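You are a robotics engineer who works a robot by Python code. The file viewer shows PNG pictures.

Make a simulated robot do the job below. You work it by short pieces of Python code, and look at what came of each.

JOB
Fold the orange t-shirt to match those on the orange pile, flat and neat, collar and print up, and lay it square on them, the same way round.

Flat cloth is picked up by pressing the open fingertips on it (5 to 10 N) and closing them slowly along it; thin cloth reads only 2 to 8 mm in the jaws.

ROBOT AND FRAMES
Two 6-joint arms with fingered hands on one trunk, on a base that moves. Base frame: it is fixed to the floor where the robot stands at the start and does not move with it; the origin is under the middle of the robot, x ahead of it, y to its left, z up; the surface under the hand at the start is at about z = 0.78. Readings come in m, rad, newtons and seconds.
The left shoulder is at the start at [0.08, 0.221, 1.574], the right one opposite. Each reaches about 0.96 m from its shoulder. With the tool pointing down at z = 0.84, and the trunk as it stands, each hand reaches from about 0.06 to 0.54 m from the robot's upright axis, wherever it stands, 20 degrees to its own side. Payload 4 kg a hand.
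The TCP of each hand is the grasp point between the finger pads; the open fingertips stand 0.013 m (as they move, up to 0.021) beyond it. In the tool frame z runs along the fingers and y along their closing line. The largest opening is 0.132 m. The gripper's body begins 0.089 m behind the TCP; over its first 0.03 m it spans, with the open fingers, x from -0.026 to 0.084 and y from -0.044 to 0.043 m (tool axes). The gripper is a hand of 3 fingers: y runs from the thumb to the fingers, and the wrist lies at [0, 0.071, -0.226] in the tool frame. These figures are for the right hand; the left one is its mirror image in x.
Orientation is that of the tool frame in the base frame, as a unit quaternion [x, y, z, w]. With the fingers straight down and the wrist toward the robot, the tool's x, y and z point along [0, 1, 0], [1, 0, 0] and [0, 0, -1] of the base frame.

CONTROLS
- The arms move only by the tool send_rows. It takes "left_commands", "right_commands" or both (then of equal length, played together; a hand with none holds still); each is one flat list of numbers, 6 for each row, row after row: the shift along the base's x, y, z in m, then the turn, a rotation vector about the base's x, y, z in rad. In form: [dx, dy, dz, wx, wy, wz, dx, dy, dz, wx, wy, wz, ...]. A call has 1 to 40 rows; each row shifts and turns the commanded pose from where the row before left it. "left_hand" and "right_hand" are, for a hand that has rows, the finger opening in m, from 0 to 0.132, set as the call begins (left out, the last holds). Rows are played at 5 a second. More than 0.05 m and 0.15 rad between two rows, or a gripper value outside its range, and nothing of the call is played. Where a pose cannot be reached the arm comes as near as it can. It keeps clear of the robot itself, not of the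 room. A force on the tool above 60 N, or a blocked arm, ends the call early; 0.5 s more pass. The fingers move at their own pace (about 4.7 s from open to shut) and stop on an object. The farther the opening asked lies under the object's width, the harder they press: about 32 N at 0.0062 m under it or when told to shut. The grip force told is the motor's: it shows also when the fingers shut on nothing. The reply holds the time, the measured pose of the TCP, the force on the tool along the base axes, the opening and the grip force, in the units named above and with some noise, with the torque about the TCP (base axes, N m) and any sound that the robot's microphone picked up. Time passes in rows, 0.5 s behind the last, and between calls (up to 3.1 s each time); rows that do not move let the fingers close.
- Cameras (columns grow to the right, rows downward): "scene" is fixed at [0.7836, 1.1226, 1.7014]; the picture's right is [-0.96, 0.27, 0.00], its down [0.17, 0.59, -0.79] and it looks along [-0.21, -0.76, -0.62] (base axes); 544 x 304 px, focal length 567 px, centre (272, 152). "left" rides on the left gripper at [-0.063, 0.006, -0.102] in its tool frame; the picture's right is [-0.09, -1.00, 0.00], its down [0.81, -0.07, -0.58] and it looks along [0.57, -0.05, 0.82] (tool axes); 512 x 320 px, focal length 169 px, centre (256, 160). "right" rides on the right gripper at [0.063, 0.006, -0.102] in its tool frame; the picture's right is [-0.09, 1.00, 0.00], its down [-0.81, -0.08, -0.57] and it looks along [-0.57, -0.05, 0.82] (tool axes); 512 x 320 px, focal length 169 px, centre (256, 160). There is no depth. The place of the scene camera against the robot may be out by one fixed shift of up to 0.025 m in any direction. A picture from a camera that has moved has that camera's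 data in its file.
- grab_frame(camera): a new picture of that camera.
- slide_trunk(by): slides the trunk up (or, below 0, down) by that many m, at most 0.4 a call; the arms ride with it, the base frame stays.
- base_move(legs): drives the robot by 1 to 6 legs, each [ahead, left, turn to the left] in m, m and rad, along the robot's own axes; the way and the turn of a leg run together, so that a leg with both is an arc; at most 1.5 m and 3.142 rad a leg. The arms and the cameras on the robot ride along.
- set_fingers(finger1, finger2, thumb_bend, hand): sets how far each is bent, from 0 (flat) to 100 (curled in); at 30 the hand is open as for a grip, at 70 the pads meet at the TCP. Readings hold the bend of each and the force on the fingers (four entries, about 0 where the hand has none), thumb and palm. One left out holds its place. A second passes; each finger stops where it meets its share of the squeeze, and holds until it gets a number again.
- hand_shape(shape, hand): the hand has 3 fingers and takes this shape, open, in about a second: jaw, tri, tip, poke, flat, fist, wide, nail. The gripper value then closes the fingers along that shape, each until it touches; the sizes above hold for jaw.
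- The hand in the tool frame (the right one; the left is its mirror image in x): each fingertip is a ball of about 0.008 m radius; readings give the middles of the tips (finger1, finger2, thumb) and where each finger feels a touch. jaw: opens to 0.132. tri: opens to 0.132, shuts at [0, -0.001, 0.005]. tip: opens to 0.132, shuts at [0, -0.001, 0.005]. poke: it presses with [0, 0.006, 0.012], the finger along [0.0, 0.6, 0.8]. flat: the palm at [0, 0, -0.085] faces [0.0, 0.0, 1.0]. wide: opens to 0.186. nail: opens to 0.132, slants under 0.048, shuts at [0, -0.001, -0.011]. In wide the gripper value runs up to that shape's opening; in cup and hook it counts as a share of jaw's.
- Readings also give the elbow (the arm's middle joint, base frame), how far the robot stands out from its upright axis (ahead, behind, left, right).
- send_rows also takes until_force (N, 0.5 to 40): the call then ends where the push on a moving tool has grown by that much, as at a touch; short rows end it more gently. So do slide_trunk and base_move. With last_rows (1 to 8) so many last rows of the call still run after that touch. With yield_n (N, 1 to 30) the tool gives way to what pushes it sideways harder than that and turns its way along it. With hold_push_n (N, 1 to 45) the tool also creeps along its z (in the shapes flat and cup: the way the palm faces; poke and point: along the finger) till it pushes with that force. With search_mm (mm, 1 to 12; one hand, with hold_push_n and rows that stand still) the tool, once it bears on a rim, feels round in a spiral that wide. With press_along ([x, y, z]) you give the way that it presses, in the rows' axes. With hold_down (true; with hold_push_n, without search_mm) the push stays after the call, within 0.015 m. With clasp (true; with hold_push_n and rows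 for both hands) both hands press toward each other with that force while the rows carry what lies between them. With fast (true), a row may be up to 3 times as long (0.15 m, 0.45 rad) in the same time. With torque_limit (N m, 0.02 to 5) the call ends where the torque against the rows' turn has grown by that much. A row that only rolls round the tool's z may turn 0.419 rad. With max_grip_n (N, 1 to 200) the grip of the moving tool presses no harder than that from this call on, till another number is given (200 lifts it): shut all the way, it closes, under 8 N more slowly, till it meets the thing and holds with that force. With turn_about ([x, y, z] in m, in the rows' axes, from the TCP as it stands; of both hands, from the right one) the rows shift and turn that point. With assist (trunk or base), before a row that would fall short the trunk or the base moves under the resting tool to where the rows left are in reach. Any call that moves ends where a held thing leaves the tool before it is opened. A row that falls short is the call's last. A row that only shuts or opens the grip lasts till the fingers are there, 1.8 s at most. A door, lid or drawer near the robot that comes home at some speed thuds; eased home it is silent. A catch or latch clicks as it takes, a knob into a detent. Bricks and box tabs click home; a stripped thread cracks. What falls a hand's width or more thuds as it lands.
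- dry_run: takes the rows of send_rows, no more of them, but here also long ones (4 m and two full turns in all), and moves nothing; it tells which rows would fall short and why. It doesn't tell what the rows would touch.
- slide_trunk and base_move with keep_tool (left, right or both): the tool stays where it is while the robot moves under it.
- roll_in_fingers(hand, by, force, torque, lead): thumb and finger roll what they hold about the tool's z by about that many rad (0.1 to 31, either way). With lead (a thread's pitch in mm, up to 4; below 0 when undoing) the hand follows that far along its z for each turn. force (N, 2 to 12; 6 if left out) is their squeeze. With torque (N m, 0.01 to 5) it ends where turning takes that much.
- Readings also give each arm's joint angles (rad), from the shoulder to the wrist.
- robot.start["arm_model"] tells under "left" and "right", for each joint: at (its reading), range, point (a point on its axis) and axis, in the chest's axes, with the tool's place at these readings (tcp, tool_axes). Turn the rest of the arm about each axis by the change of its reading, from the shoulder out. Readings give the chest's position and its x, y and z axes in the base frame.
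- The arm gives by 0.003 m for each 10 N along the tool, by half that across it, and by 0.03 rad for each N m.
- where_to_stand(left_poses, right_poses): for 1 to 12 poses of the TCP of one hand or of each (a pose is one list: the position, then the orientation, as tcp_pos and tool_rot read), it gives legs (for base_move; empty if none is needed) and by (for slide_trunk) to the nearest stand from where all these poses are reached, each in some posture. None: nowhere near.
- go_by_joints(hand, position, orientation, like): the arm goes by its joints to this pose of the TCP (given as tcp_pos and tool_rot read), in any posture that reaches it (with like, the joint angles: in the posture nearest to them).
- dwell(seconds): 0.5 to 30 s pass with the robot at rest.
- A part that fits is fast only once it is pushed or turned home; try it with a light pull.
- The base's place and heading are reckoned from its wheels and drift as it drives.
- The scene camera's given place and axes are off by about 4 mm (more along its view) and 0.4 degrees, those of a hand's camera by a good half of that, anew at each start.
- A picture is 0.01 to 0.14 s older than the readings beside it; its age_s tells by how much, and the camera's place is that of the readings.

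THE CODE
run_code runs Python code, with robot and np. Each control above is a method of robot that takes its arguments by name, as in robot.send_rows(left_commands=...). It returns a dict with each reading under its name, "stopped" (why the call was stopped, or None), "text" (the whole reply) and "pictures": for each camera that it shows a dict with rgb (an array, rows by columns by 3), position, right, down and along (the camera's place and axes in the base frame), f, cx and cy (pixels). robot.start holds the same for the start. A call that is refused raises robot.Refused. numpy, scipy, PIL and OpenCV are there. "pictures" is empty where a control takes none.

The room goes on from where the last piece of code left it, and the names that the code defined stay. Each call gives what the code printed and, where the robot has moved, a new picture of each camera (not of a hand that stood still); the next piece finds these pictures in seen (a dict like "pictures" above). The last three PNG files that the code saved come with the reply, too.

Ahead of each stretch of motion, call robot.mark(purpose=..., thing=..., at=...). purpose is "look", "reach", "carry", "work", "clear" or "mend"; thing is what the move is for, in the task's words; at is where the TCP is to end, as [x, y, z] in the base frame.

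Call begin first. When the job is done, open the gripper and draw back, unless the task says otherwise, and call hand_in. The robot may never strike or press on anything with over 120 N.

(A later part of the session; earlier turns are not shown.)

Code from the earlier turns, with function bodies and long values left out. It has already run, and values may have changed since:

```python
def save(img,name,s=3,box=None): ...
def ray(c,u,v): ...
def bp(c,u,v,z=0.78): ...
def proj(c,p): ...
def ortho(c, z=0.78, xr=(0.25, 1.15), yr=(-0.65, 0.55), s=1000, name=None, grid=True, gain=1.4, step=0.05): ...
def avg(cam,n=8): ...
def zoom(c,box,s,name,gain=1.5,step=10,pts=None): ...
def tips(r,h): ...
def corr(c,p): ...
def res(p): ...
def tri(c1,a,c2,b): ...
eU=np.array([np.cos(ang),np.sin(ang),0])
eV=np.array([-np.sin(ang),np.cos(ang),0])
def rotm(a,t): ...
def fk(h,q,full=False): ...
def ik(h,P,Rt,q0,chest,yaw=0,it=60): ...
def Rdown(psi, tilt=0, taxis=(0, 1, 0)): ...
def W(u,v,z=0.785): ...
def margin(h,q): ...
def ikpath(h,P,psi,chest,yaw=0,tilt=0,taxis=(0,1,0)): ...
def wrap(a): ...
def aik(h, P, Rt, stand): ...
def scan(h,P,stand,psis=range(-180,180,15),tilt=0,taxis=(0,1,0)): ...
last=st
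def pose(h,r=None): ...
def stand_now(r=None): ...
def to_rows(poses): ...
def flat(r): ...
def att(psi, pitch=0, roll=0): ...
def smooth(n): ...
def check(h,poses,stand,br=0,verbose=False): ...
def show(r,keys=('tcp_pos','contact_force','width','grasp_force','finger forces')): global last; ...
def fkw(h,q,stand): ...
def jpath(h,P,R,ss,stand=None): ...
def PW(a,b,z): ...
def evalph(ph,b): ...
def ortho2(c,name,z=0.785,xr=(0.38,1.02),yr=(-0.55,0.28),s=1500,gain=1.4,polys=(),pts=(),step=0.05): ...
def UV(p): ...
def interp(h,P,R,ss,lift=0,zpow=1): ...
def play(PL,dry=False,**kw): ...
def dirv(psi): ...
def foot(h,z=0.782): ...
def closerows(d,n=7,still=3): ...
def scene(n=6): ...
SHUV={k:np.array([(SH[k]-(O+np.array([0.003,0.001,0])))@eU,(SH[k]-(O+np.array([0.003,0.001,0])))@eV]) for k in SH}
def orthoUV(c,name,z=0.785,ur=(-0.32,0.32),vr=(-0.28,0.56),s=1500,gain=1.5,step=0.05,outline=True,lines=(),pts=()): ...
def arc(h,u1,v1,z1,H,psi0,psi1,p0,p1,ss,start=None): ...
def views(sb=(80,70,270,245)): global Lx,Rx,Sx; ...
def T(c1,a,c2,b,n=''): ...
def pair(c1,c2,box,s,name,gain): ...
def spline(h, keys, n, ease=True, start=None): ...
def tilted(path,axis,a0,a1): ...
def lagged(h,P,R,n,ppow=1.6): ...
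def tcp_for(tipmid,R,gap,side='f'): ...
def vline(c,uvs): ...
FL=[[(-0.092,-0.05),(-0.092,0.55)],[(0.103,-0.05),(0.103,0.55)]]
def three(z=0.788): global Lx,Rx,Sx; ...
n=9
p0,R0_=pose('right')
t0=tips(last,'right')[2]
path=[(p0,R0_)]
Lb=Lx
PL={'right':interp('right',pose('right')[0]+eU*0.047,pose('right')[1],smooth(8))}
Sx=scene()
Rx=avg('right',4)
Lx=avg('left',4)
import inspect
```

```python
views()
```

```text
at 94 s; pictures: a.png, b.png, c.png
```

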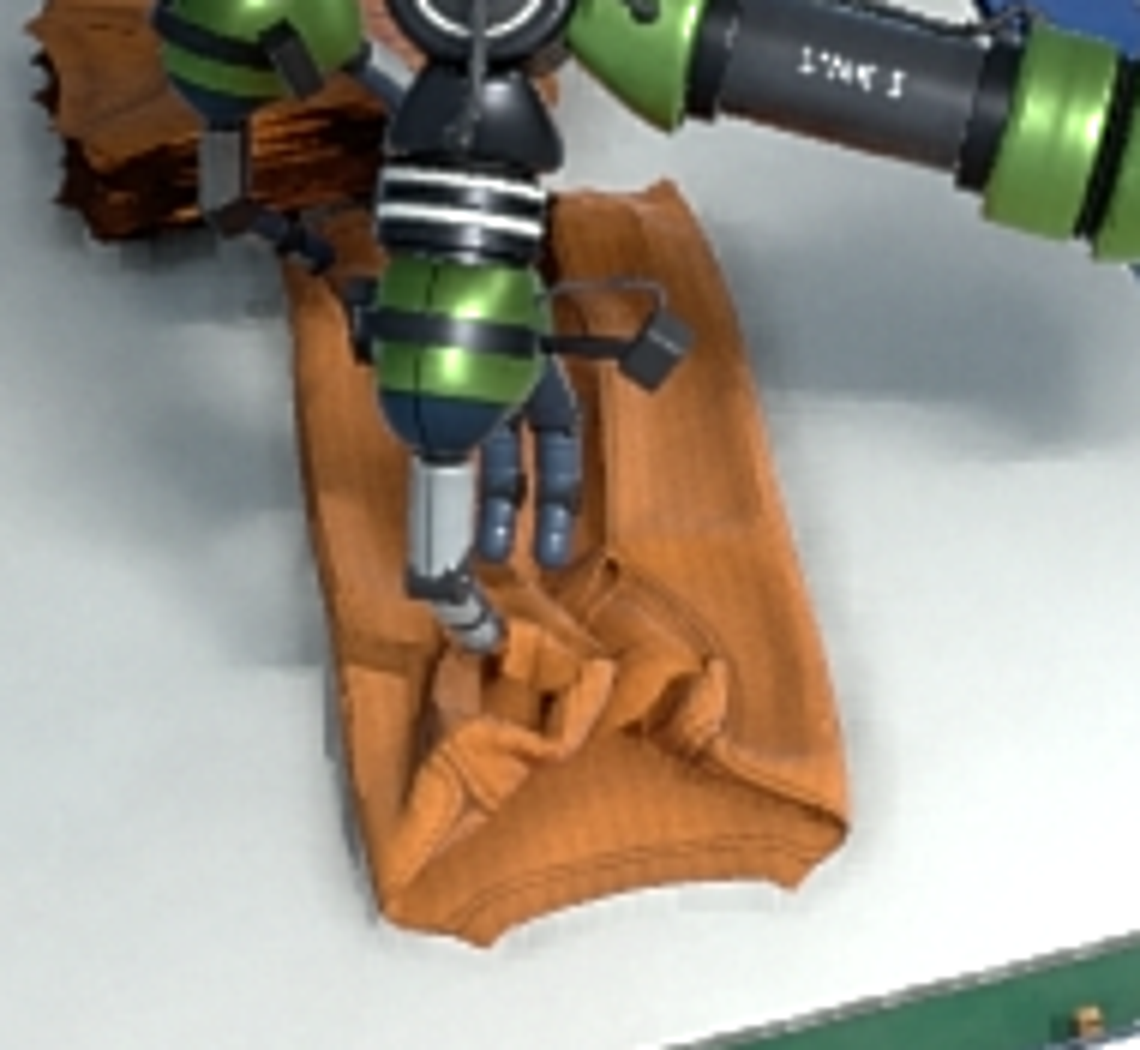

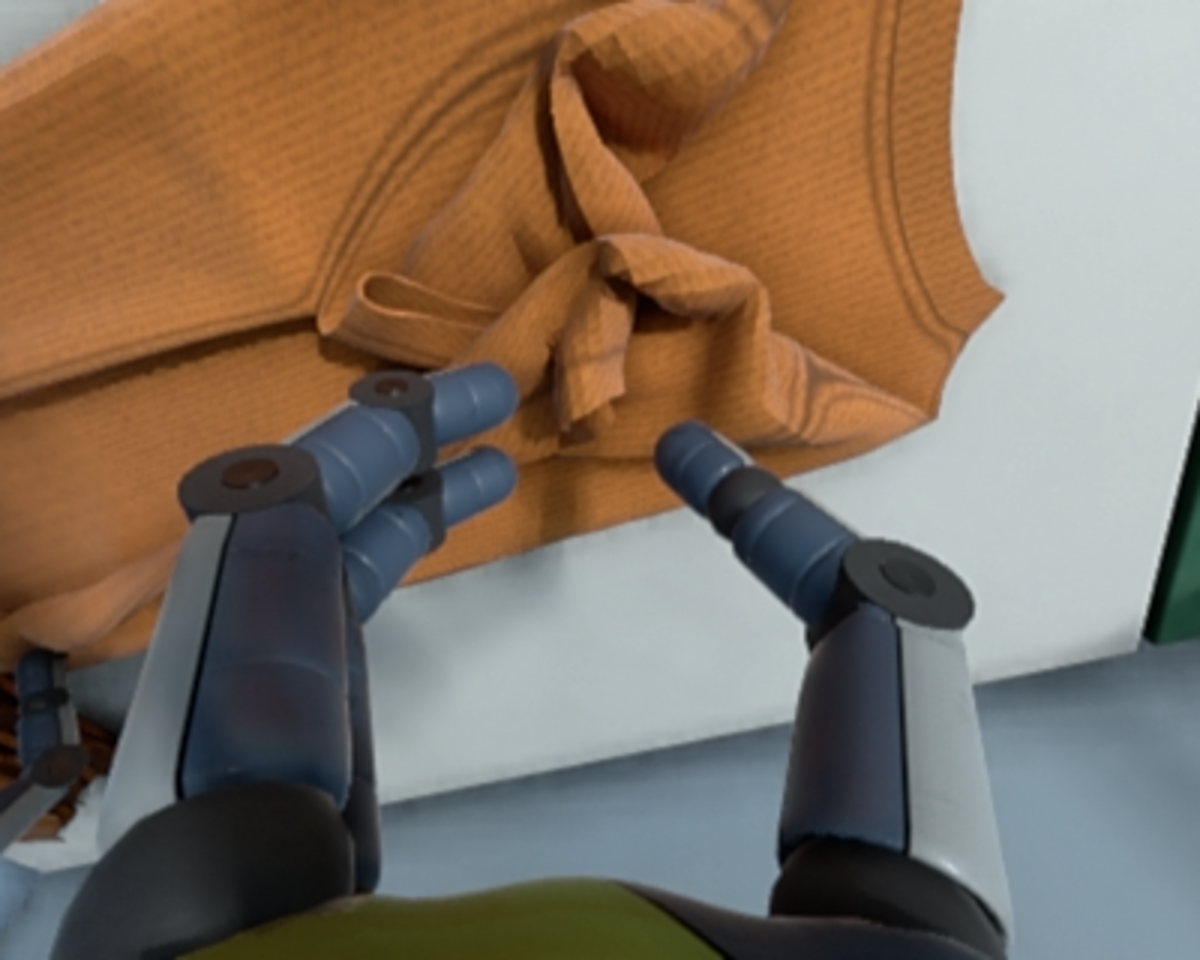

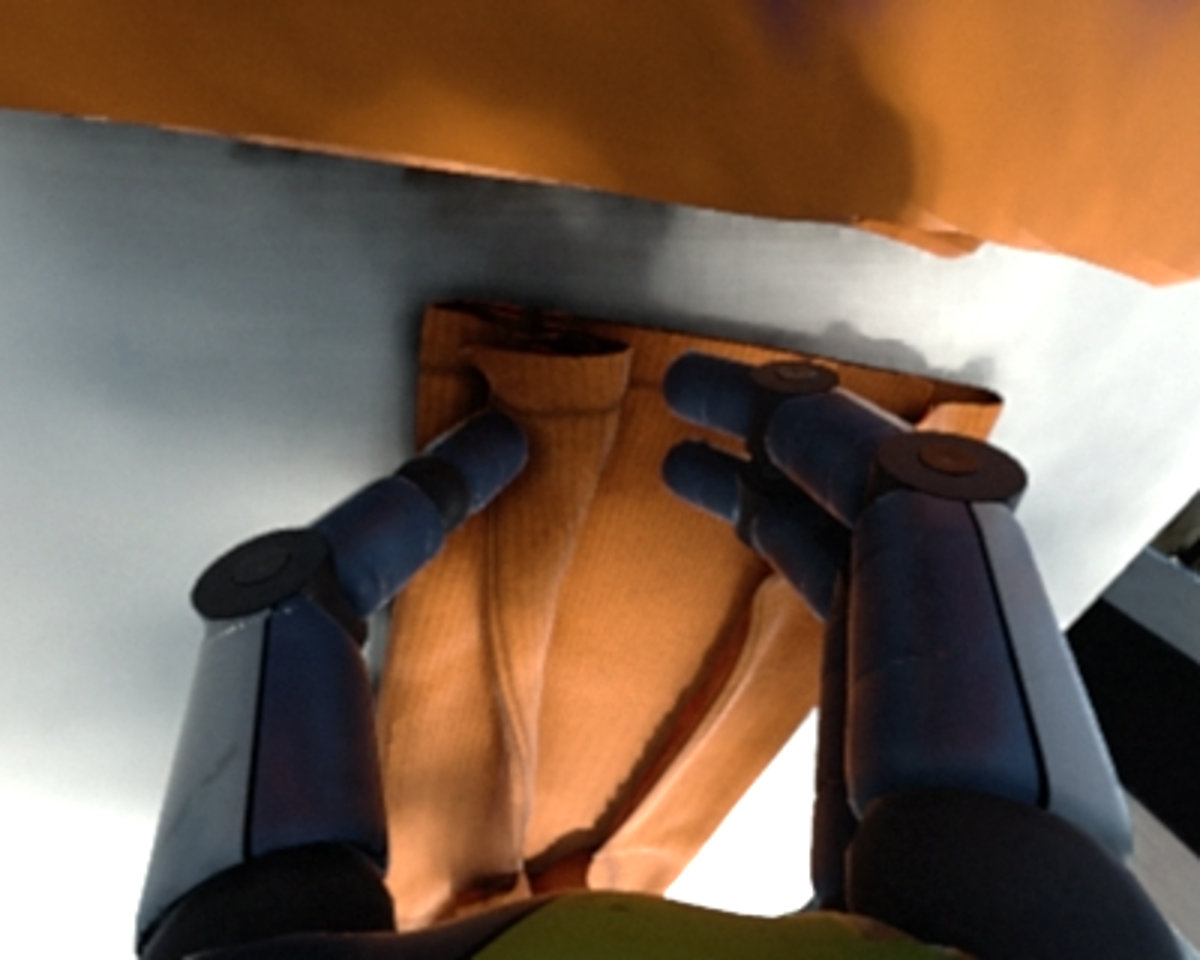

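```python
three()
print(tips(last,'left'),tips(last,'right'))
print([UV(p) for p in tips(last,'left')],[UV(p) for p in tips(last,'right')])
```

```text
[[0.7245 0.0489 0.8446]
 [0.7457 0.0372 0.8449]
 [0.757  0.0885 0.8449]] [[ 0.7589 -0.2889  0.8098]
 [ 0.7507 -0.2658  0.8094]
 [ 0.8001 -0.2603  0.7976]]
[array([0.0093, 0.3442]), array([0.0298, 0.3312]), array([0.0441, 0.3817])] [array([0.0231, 0.0049]), array([0.0163, 0.0285]), array([0.0659, 0.0309])]
at 94 s; pictures: a.png, b.png, c.png
```

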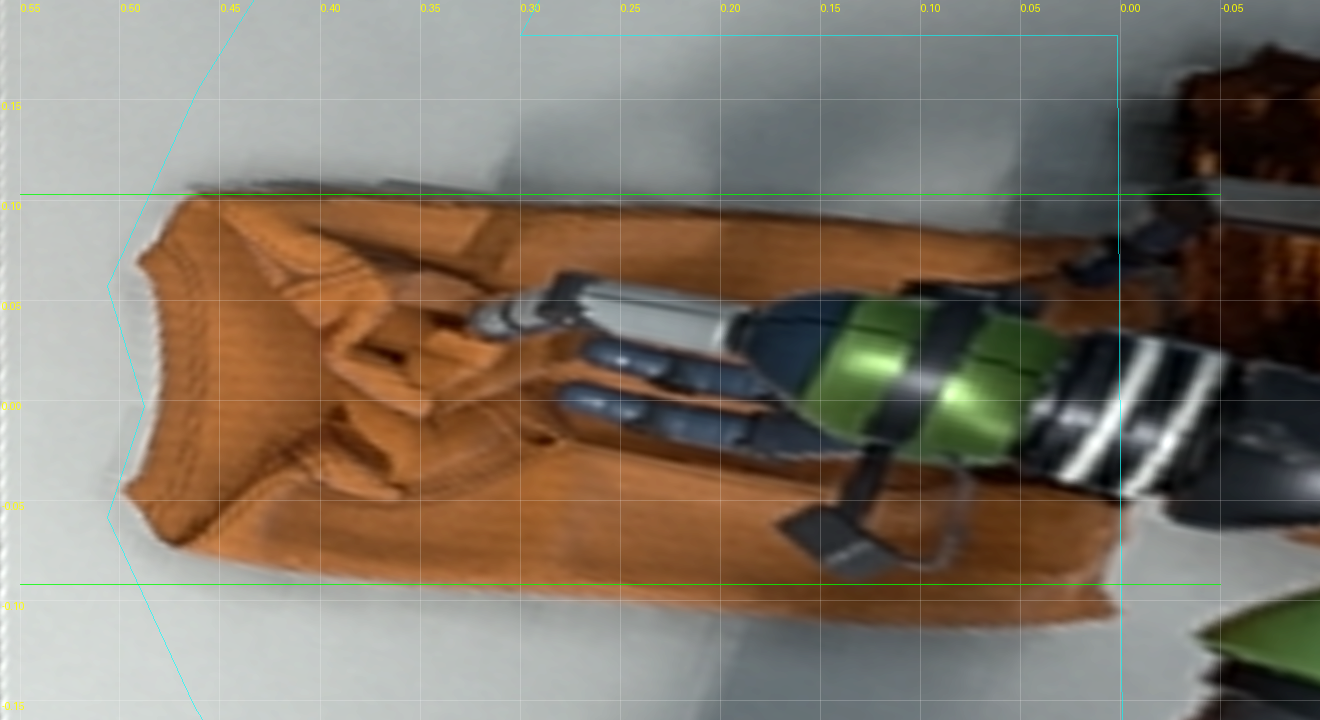

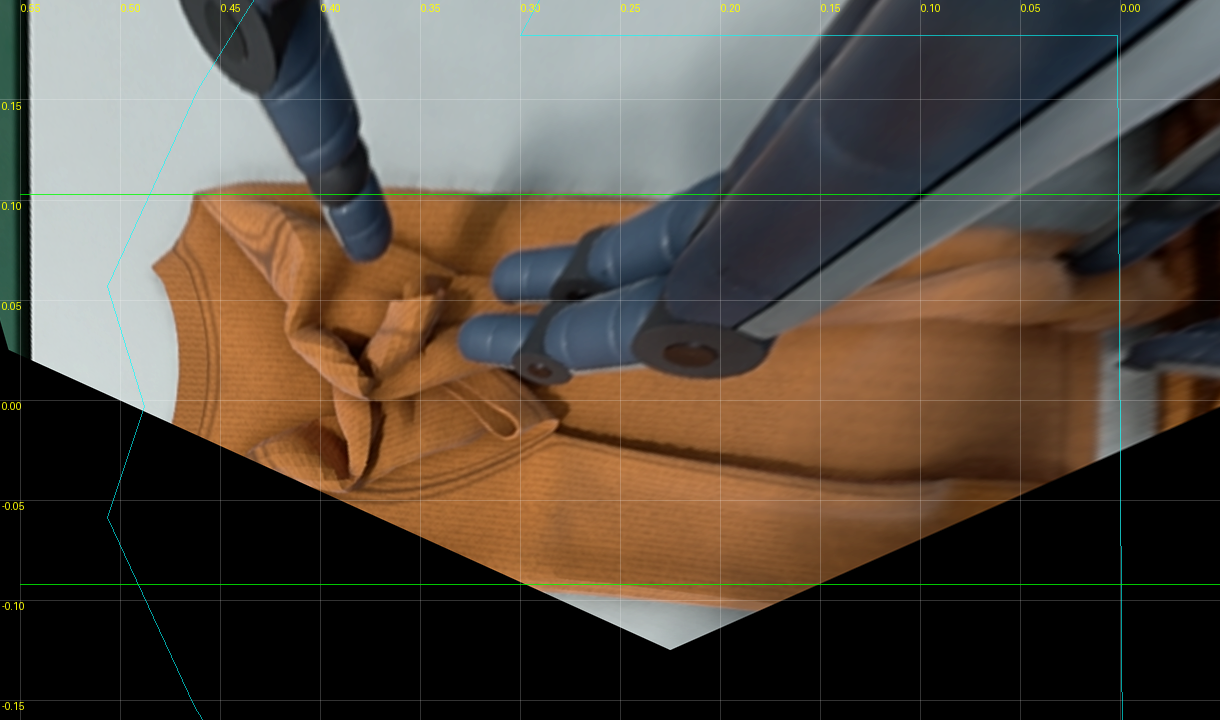

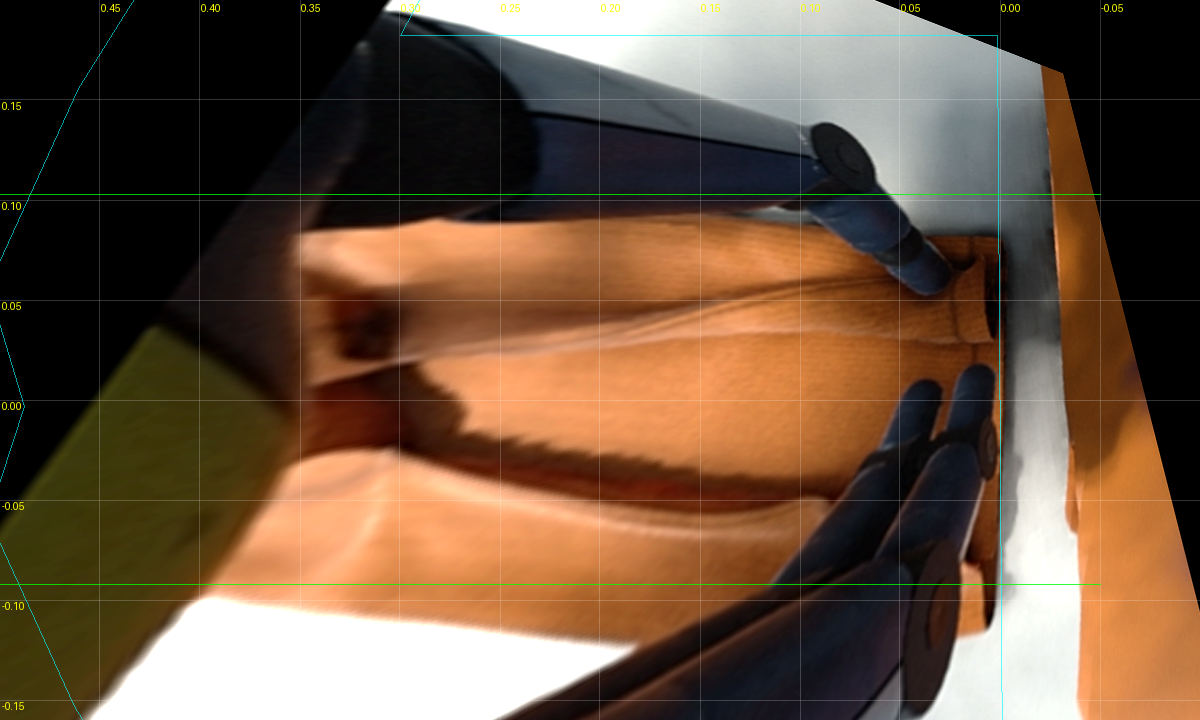

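```python
print(SHUV); print(FL)
zoom(Lx,(190,60,330,180),8,'a.png',step=10,gain=1.3,pts=[W(0.037,0.370,0.813),W(0.034,0.354,0.825),W(-0.004,0.378,0.81),W(0.058,0.298,0.808)]+list(foot('left',0.816)))
```

```text
{'hemN': array([-0.1822, -0.0014]), 'hemF': array([0.1822, 0.0014]), 'pitN': array([-0.1828,  0.2994]), 'pitF': array([0.1823, 0.3   ]), 'slvNlo': array([-0.2227,  0.2787]), 'slvNtip': array([-0.2821,  0.3827]), 'slvFlo': array([0.2206, 0.2791]), 'slvFtip': array([0.281 , 0.3828]), 'shN': array([-0.1534,  0.4627]), 'shF': array([0.1556, 0.4609]), 'colN': array([-0.0588,  0.5061]), 'colF': array([0.057 , 0.5063]), 'neck': array([-0.0032,  0.488 ])}
[[(-0.092, -0.05), (-0.092, 0.55)], [(0.103, -0.05), (0.103, 0.55)]]
at 94 s; pictures: a.png
```

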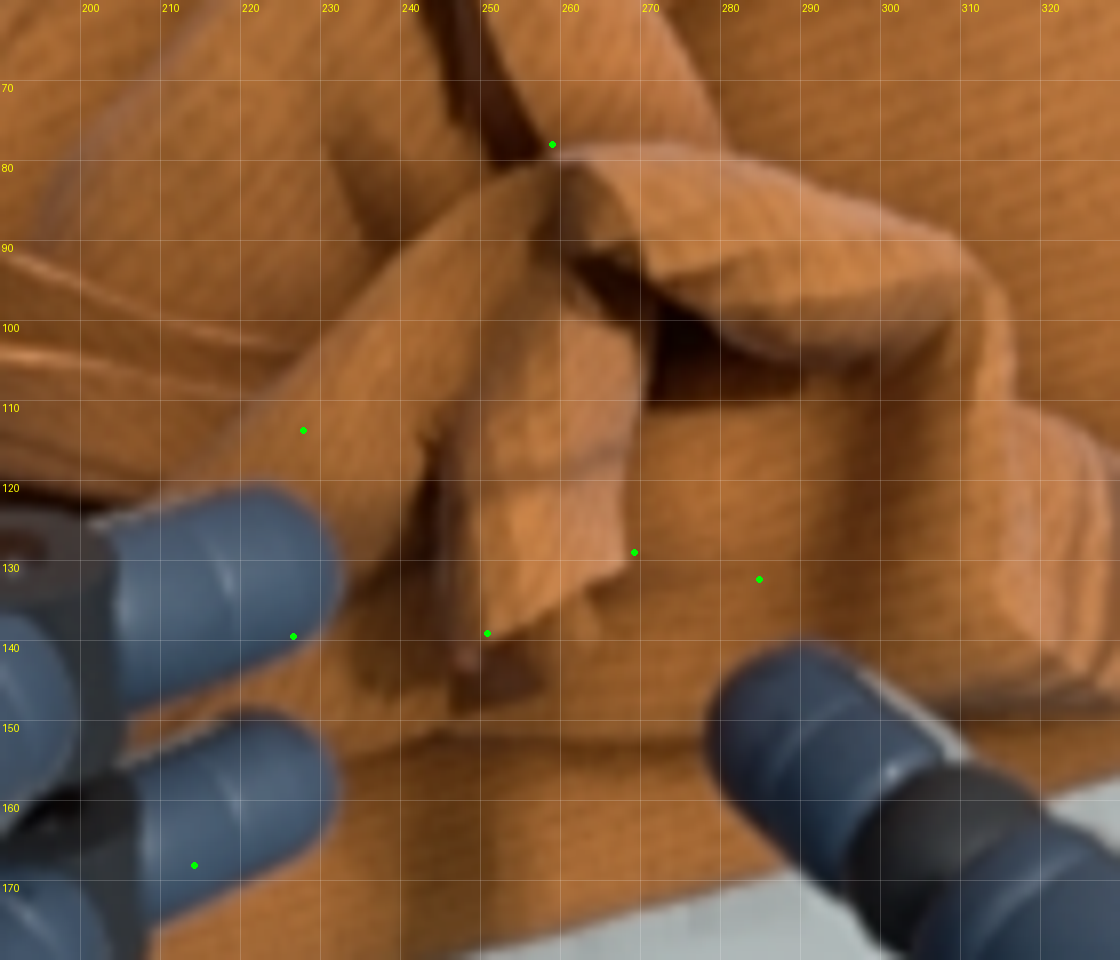

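```python
robot.mark(purpose='mend',thing='far sleeve of the orange t-shirt',at=list(W(0.031,0.359,0.820)))
P,R=pose('left')
path=interp('left',W(0.031,0.359,0.820),R,smooth(3))
play({'left':path})
r=show(robot.send_rows(left_commands=[0]*6,left_hand=0.0))
print(tips(last,'left'))
views()
```

```text
t 94.8 stopped: None | base [0.2243, -0.0563, -0.193] chest [0.2255, -0.0567, 1.4003]
   left tcp_pos=[0.7455, 0.065, 0.8206] contact_force=[-0.3, -0.3, -0.2] width=0.0338 grasp_force=0.0 finger forces=[0.0, 0.1, 0.0, 0.0, 0.0, 0.0]
   right tcp_pos=[0.7778, -0.2685, 0.8083] contact_force=[-0.2, 0.5, 1.0] width=0.0329 grasp_force=0.1 finger forces=[0.0, 0.0, 0.0, 0.0, 0.0, 0.0]
t 97.0 stopped: None | base [0.2243, -0.0563, -0.193] chest [0.2255, -0.0567, 1.4003]
   left tcp_pos=[0.7454, 0.065, 0.8206] contact_force=[-0.3, 0.2, 0.3] width=0.0 grasp_force=31.8 finger forces=[0.0, 0.1, 0.1, 0.1, 0.0, 0.1]
   right tcp_pos=[0.7777, -0.2685, 0.8083] contact_force=[-0.2, 0.5, 1.0] width=0.0329 grasp_force=0.1 finger forces=[0.0, 0.0, 0.1, 0.1, 0.1, 0.1]
[[0.7329 0.0665 0.8157]
 [0.755  0.0566 0.8142]
 [0.7483 0.0715 0.8161]]
at 97 s; pictures: scene, left, a.png, b.png, c.png
```

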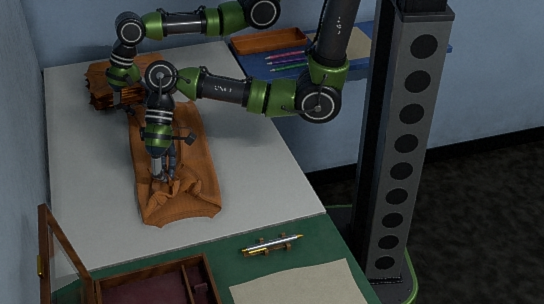

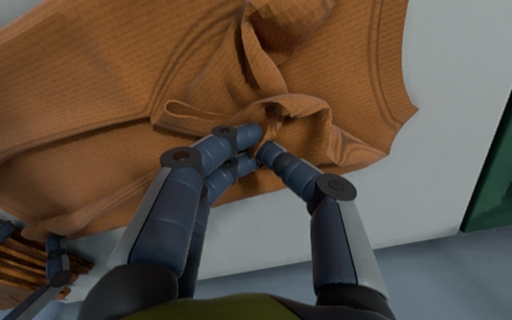

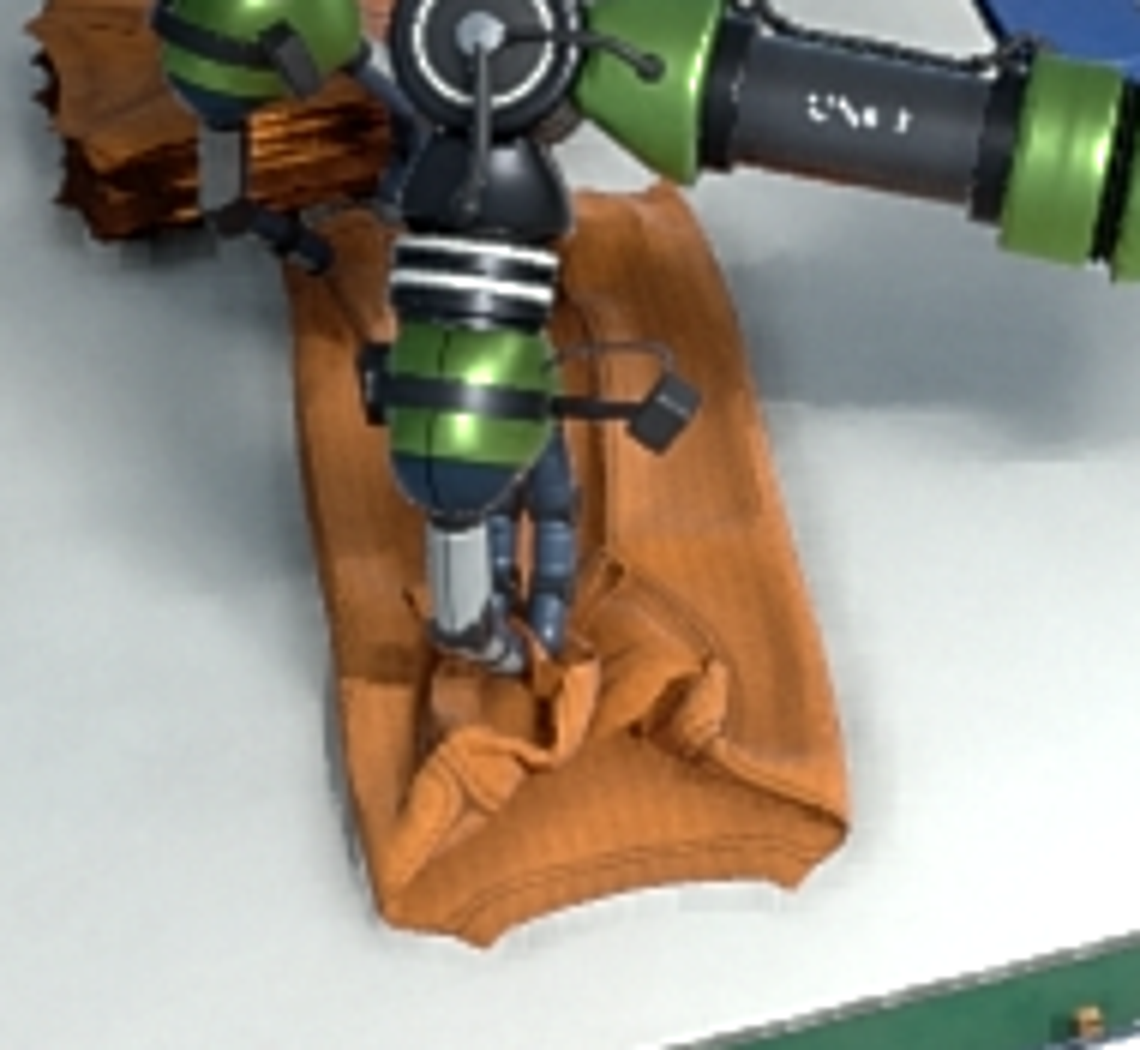

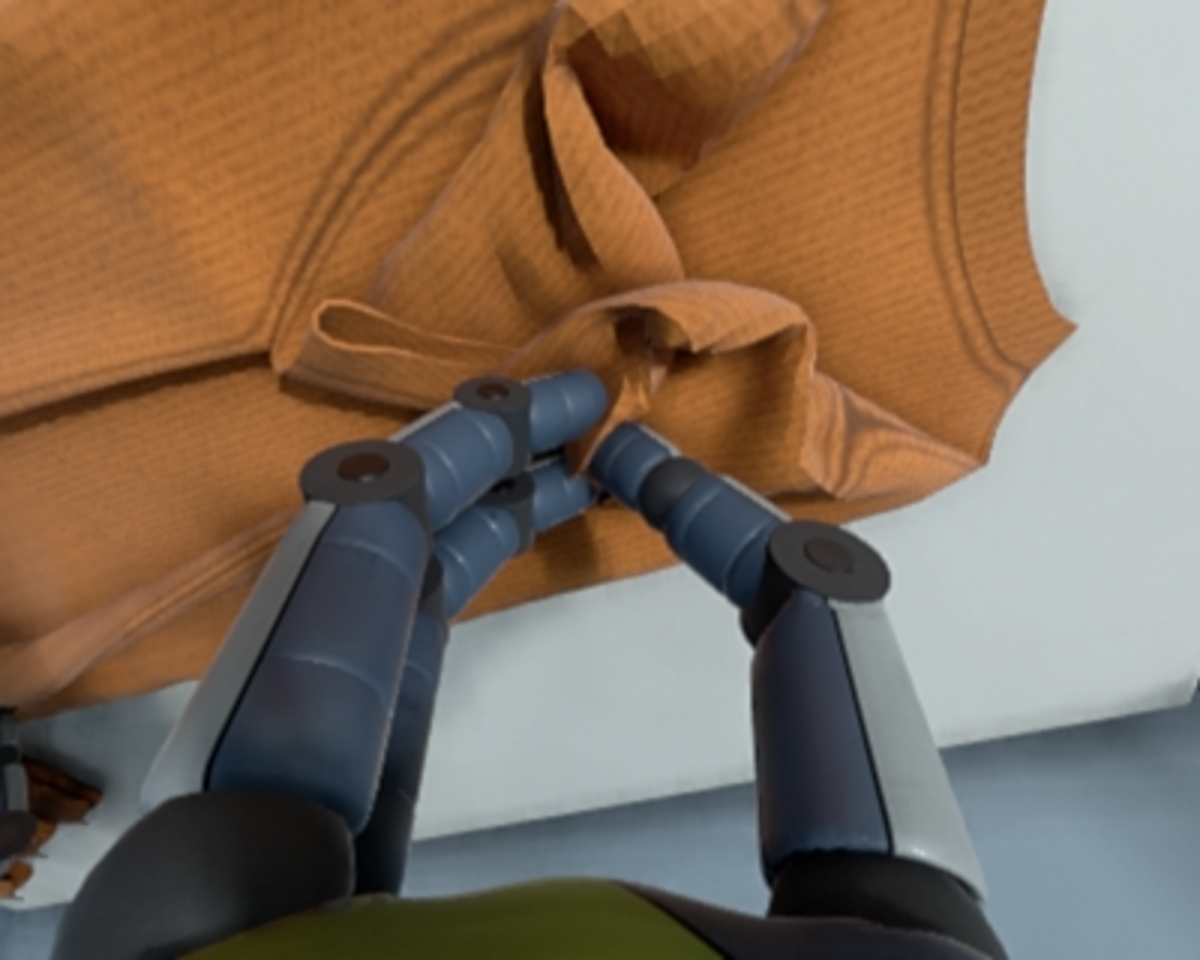

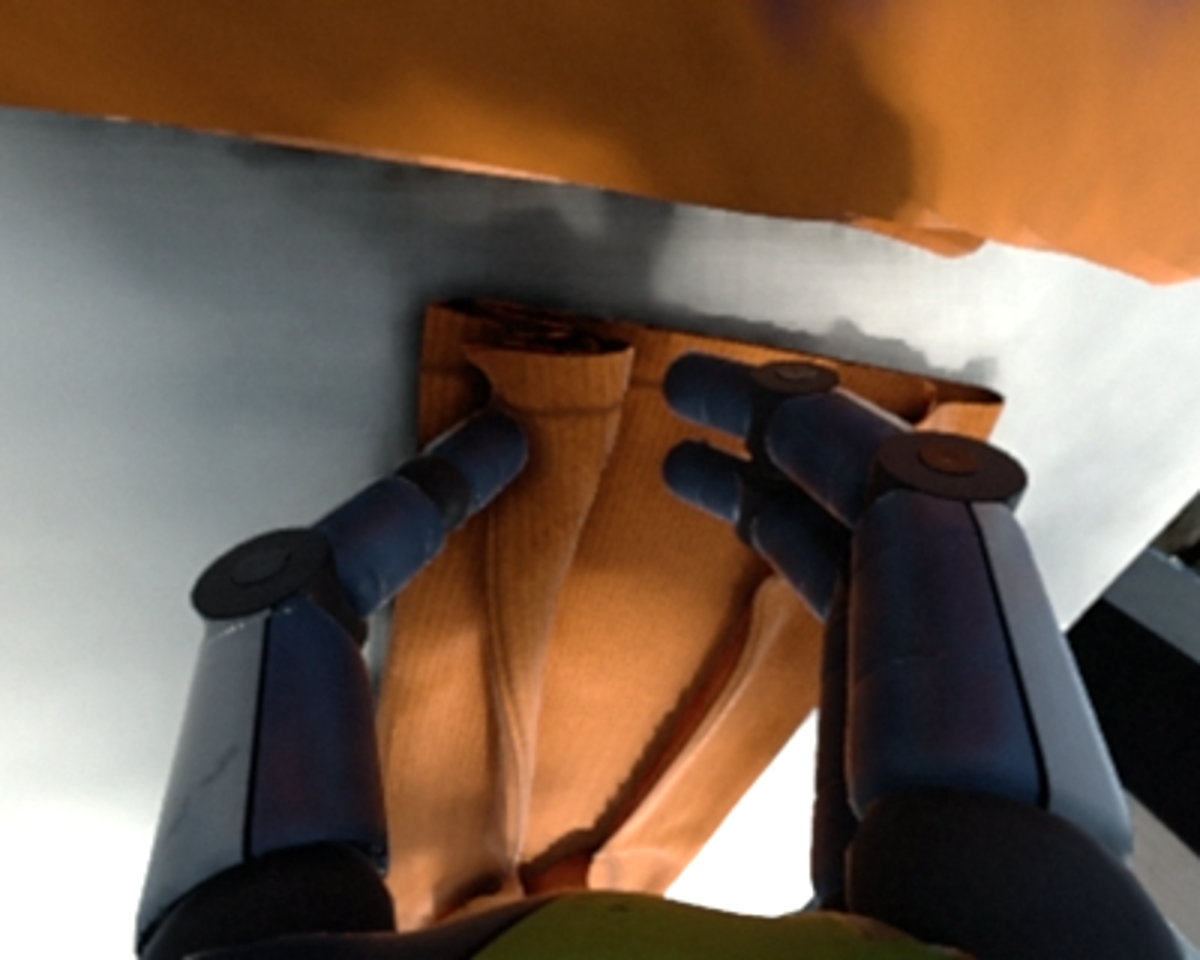

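```python
keys=[(0,0,0,0,-116,1.5,0),(0.35,0.012,0.368,0.866,-116,1.5,12),(0.7,-0.028,0.377,0.856,-116,1.5,26),(1,-0.050,0.381,0.826,-116,1.5,35)]
path=spline('left',keys,10)
check('left',path,stand_now())
play({'left':path},dry=True)
robot.mark(purpose='mend',thing='far sleeve of the orange t-shirt',at=list(path[-1][0]))
play({'left':path})
print(tips(last,'left'))
views()
```

```text
left margins 0.36 0.35 0.36 0.38 0.44 0.49 0.44 0.43 0.44 0.46 0.48 | max step 0.11 | max D 0.528 | min elbow z 1.02
every row is in reach
left fingertips at the last pose, as now bent (base frame): [[0.655, 0.081, 0.815], [0.674, 0.073, 0.828], [0.669, 0.088, 0.823]]
t 103.1 stopped: None | base [0.2243, -0.0563, -0.193] chest [0.2244, -0.0563, 1.4003]
   left tcp_pos=[0.6631, 0.0819, 0.8257] contact_force=[-0.4, 0.2, -0.1] width=0.0 grasp_force=31.9 finger forces=[0.0, 0.0, 0.0, 0.1, 0.0, 0.0]
   right tcp_pos=[0.7778, -0.2684, 0.8083] contact_force=[0.0, 0.6, 1.0] width=0.0329 grasp_force=0.0 finger forces=[0.1, 0.0, 0.1, 0.0, 0.0, 0.1]
[[0.655  0.0811 0.8149]
 [0.6741 0.0741 0.828 ]
 [0.6683 0.0873 0.8219]]
at 103 s; pictures: scene, left, a.png, b.png, c.png
```

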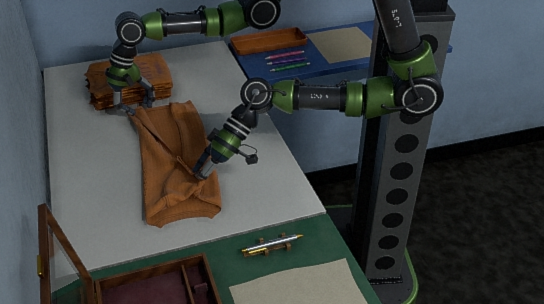

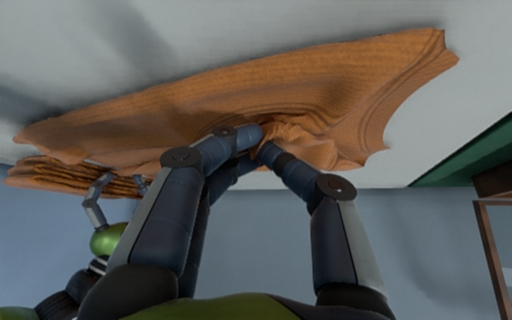

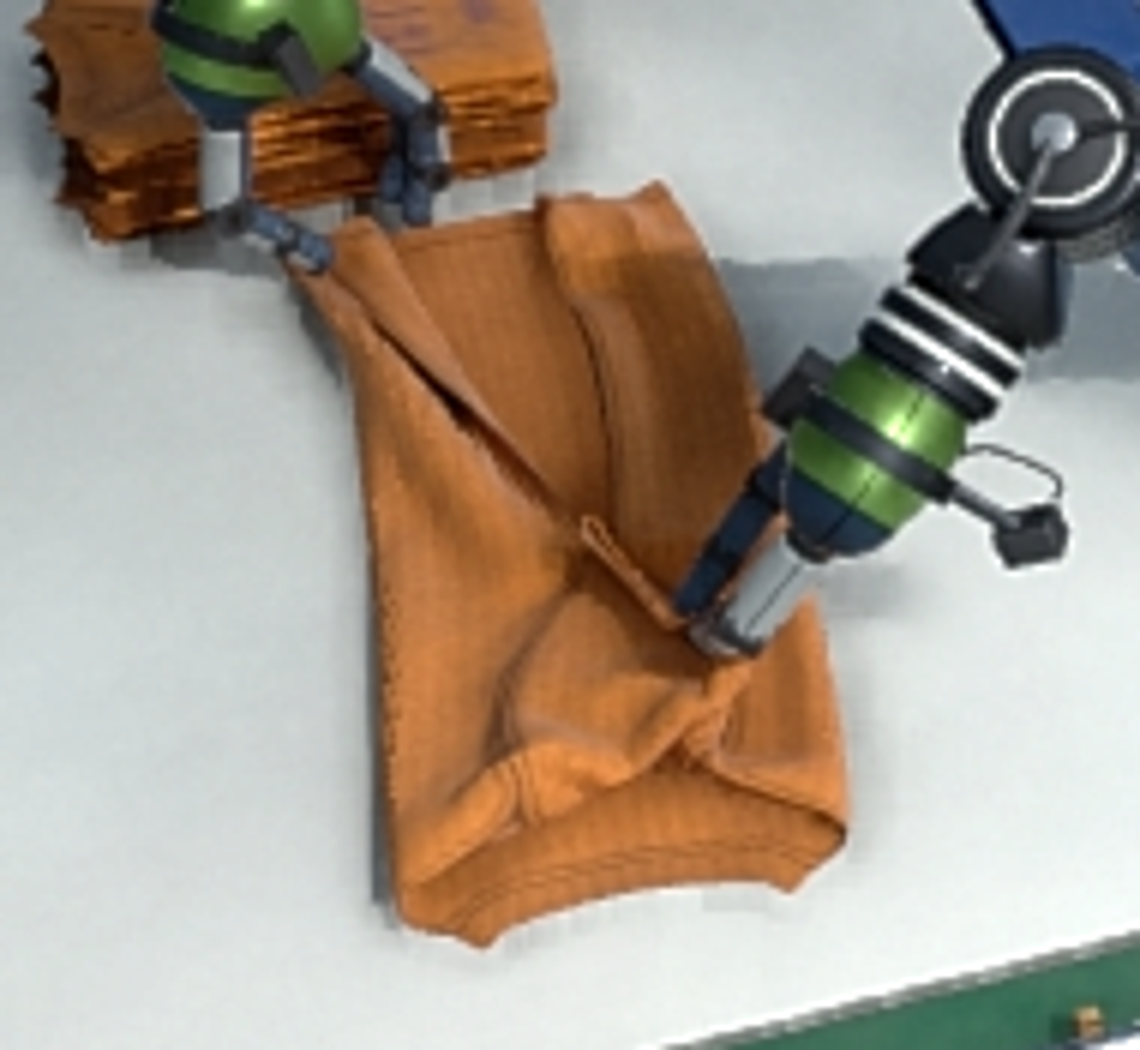

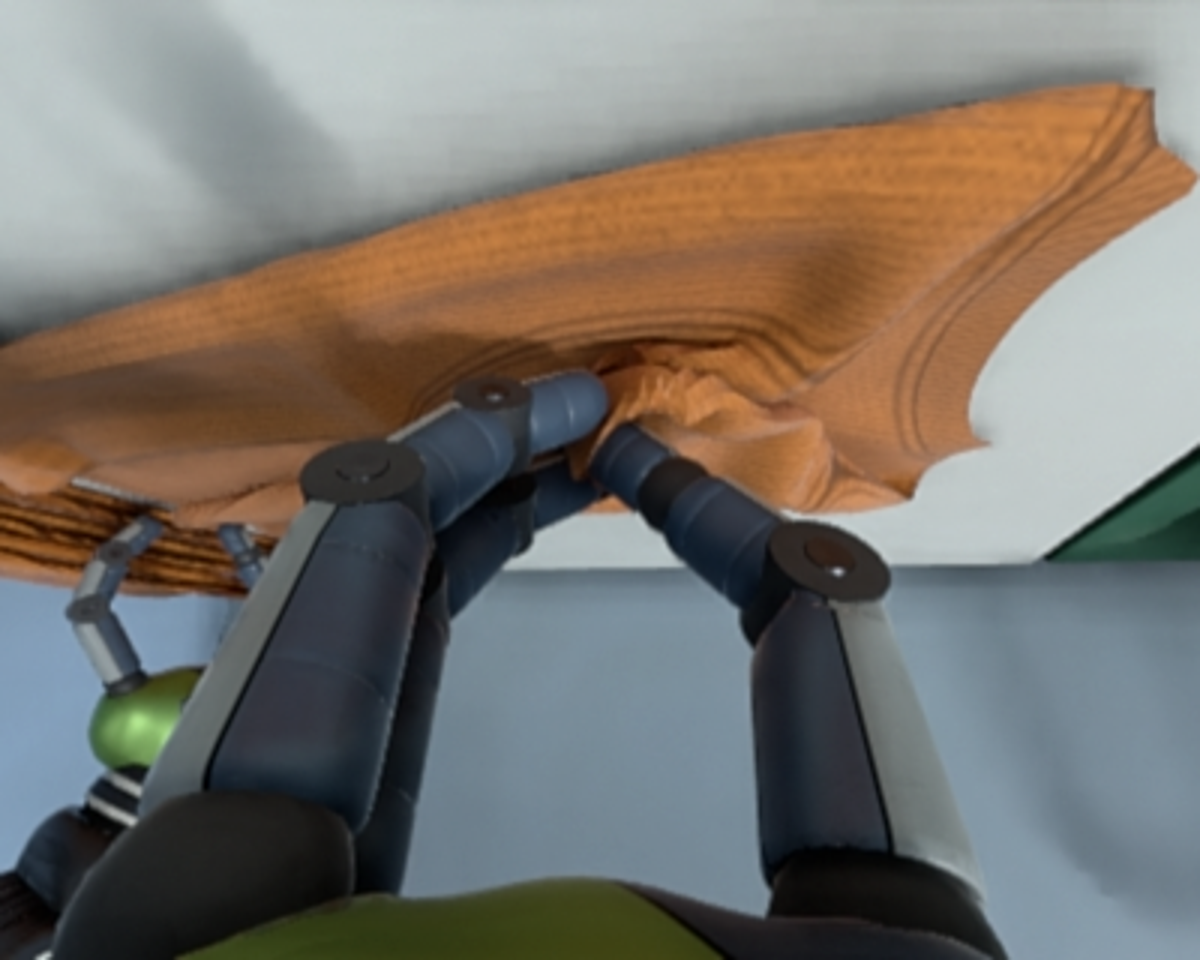

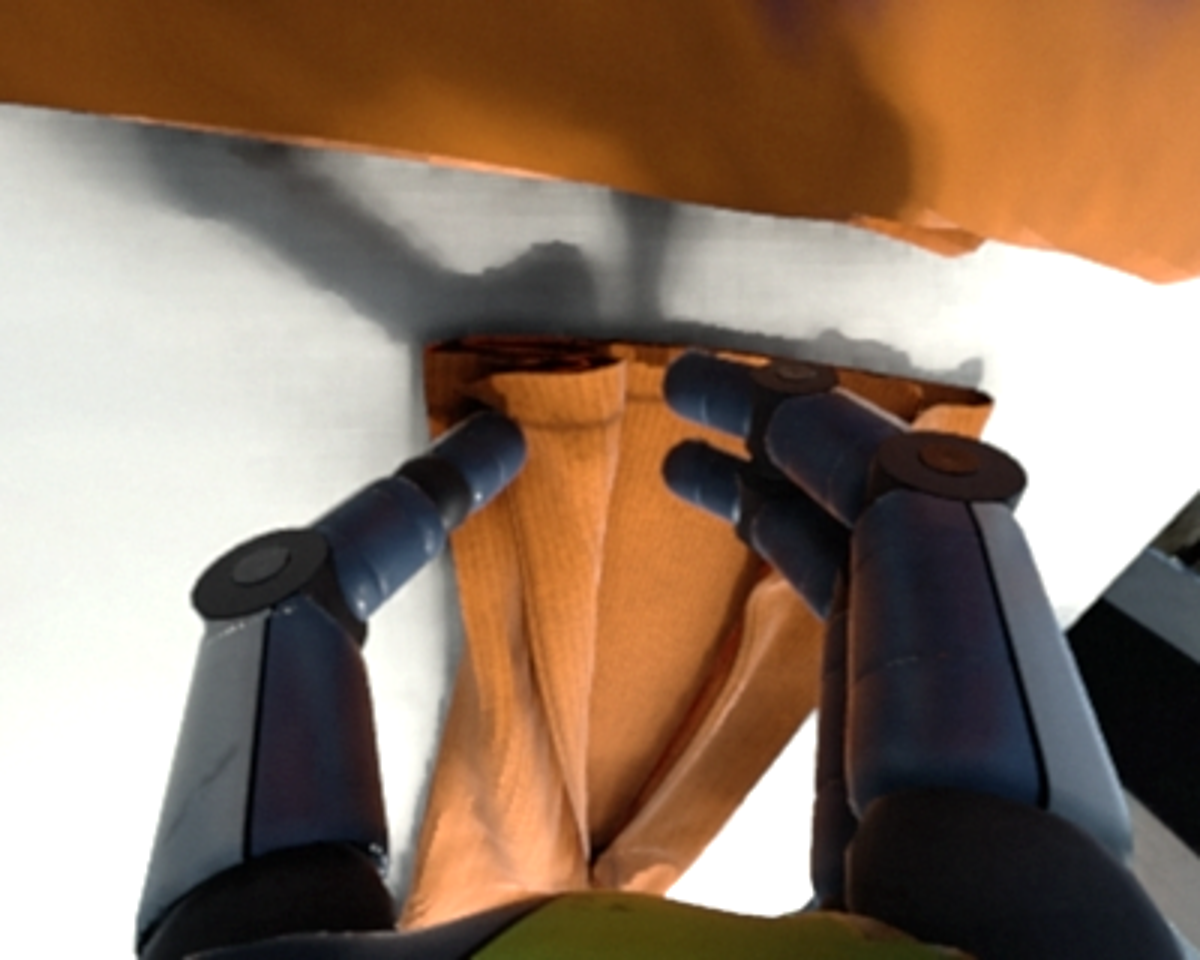

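```python
three(0.786)
```

```text
at 103 s; pictures: a.png, b.png, c.png
```

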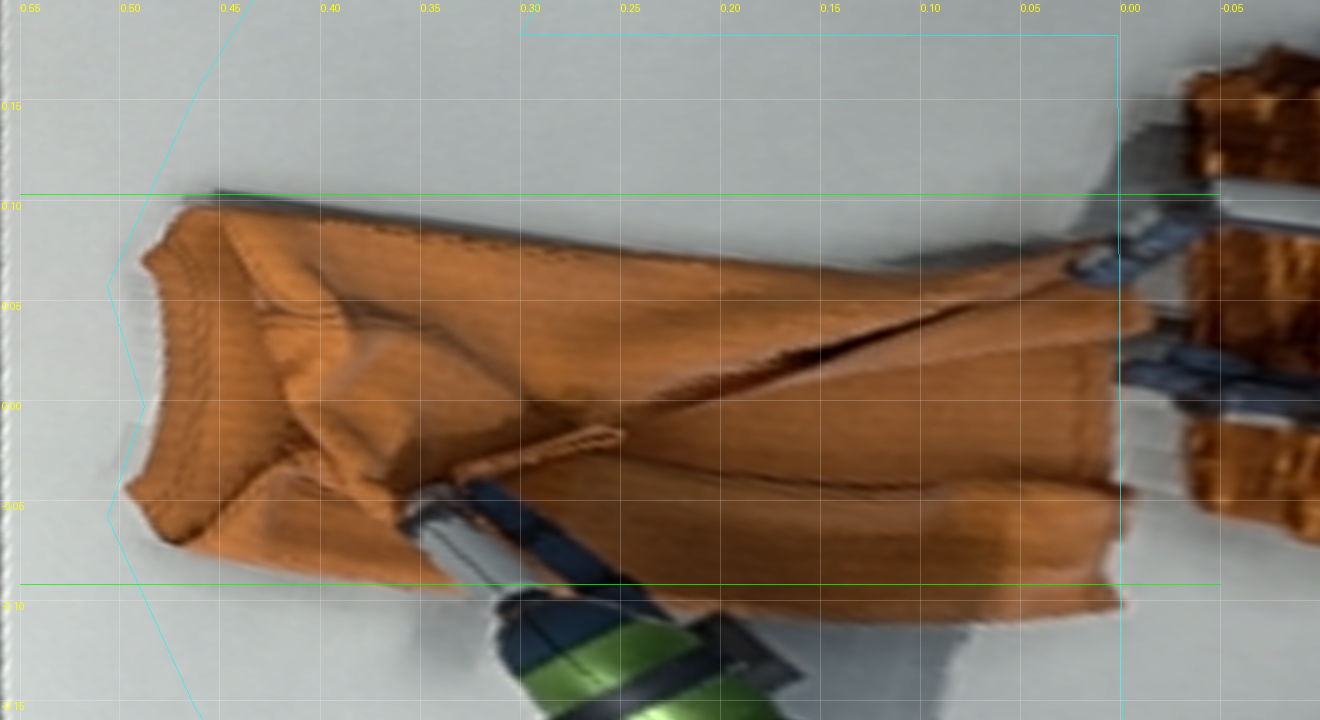

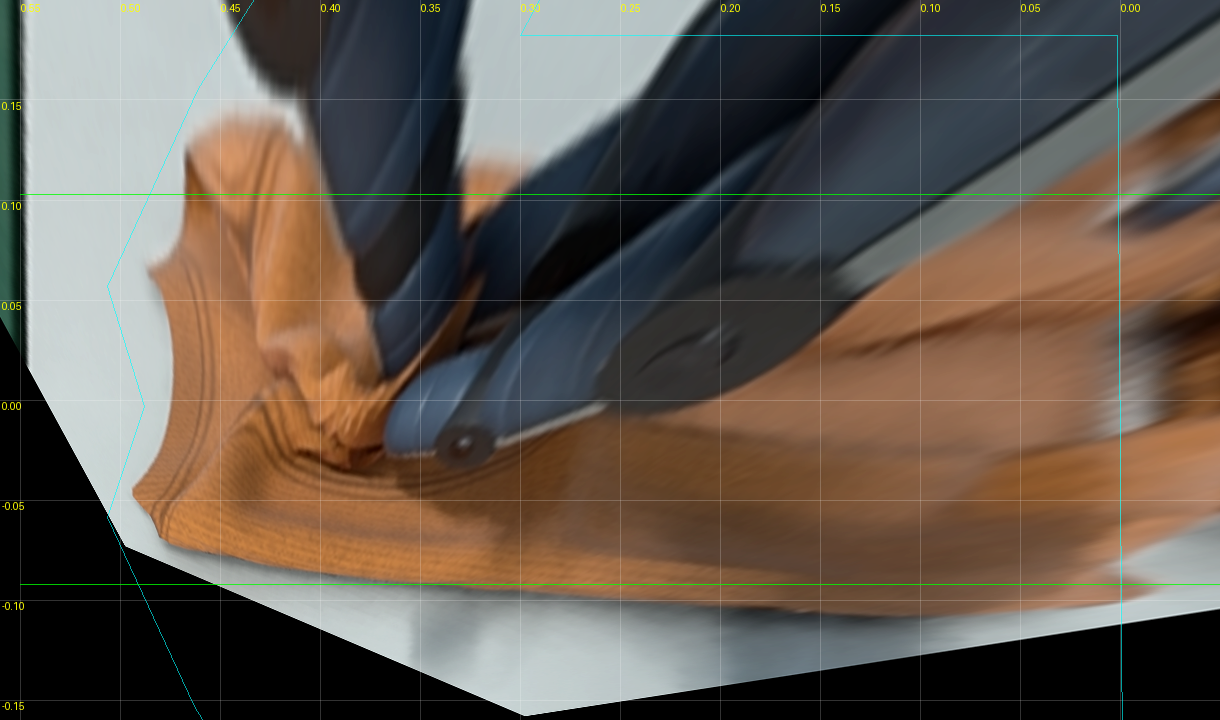

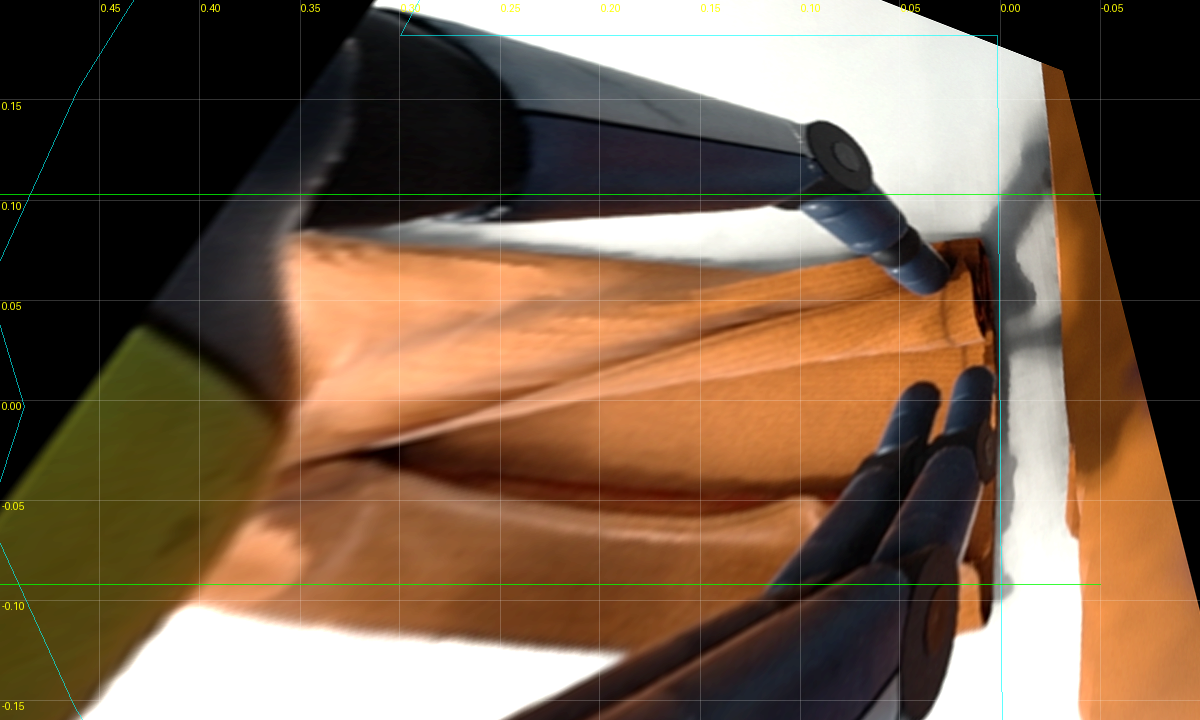

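```python
Sx=scene(16)
zoom(Sx,(135,135,230,230),12,'a.png',step=5,gain=2.0,pts=list(tips(last,'left')))
zoom(Lx,(200,80,380,200),7,'b.png',step=10,gain=1.4)
for z in (0.80,0.81,0.82,0.83):
    print(z,UV(bp(Sx,(178.5,156.7),z)),UV(bp(Sx,(174,167),z)))
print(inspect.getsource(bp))
```

```text
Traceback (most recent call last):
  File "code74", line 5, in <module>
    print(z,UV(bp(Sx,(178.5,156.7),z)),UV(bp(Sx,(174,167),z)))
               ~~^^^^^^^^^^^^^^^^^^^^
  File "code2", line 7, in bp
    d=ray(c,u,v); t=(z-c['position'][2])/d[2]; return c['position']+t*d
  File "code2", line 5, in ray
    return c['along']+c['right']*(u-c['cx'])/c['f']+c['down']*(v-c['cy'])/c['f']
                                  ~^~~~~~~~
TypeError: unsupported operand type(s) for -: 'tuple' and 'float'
at 103 s; pictures: a.png, b.png
```

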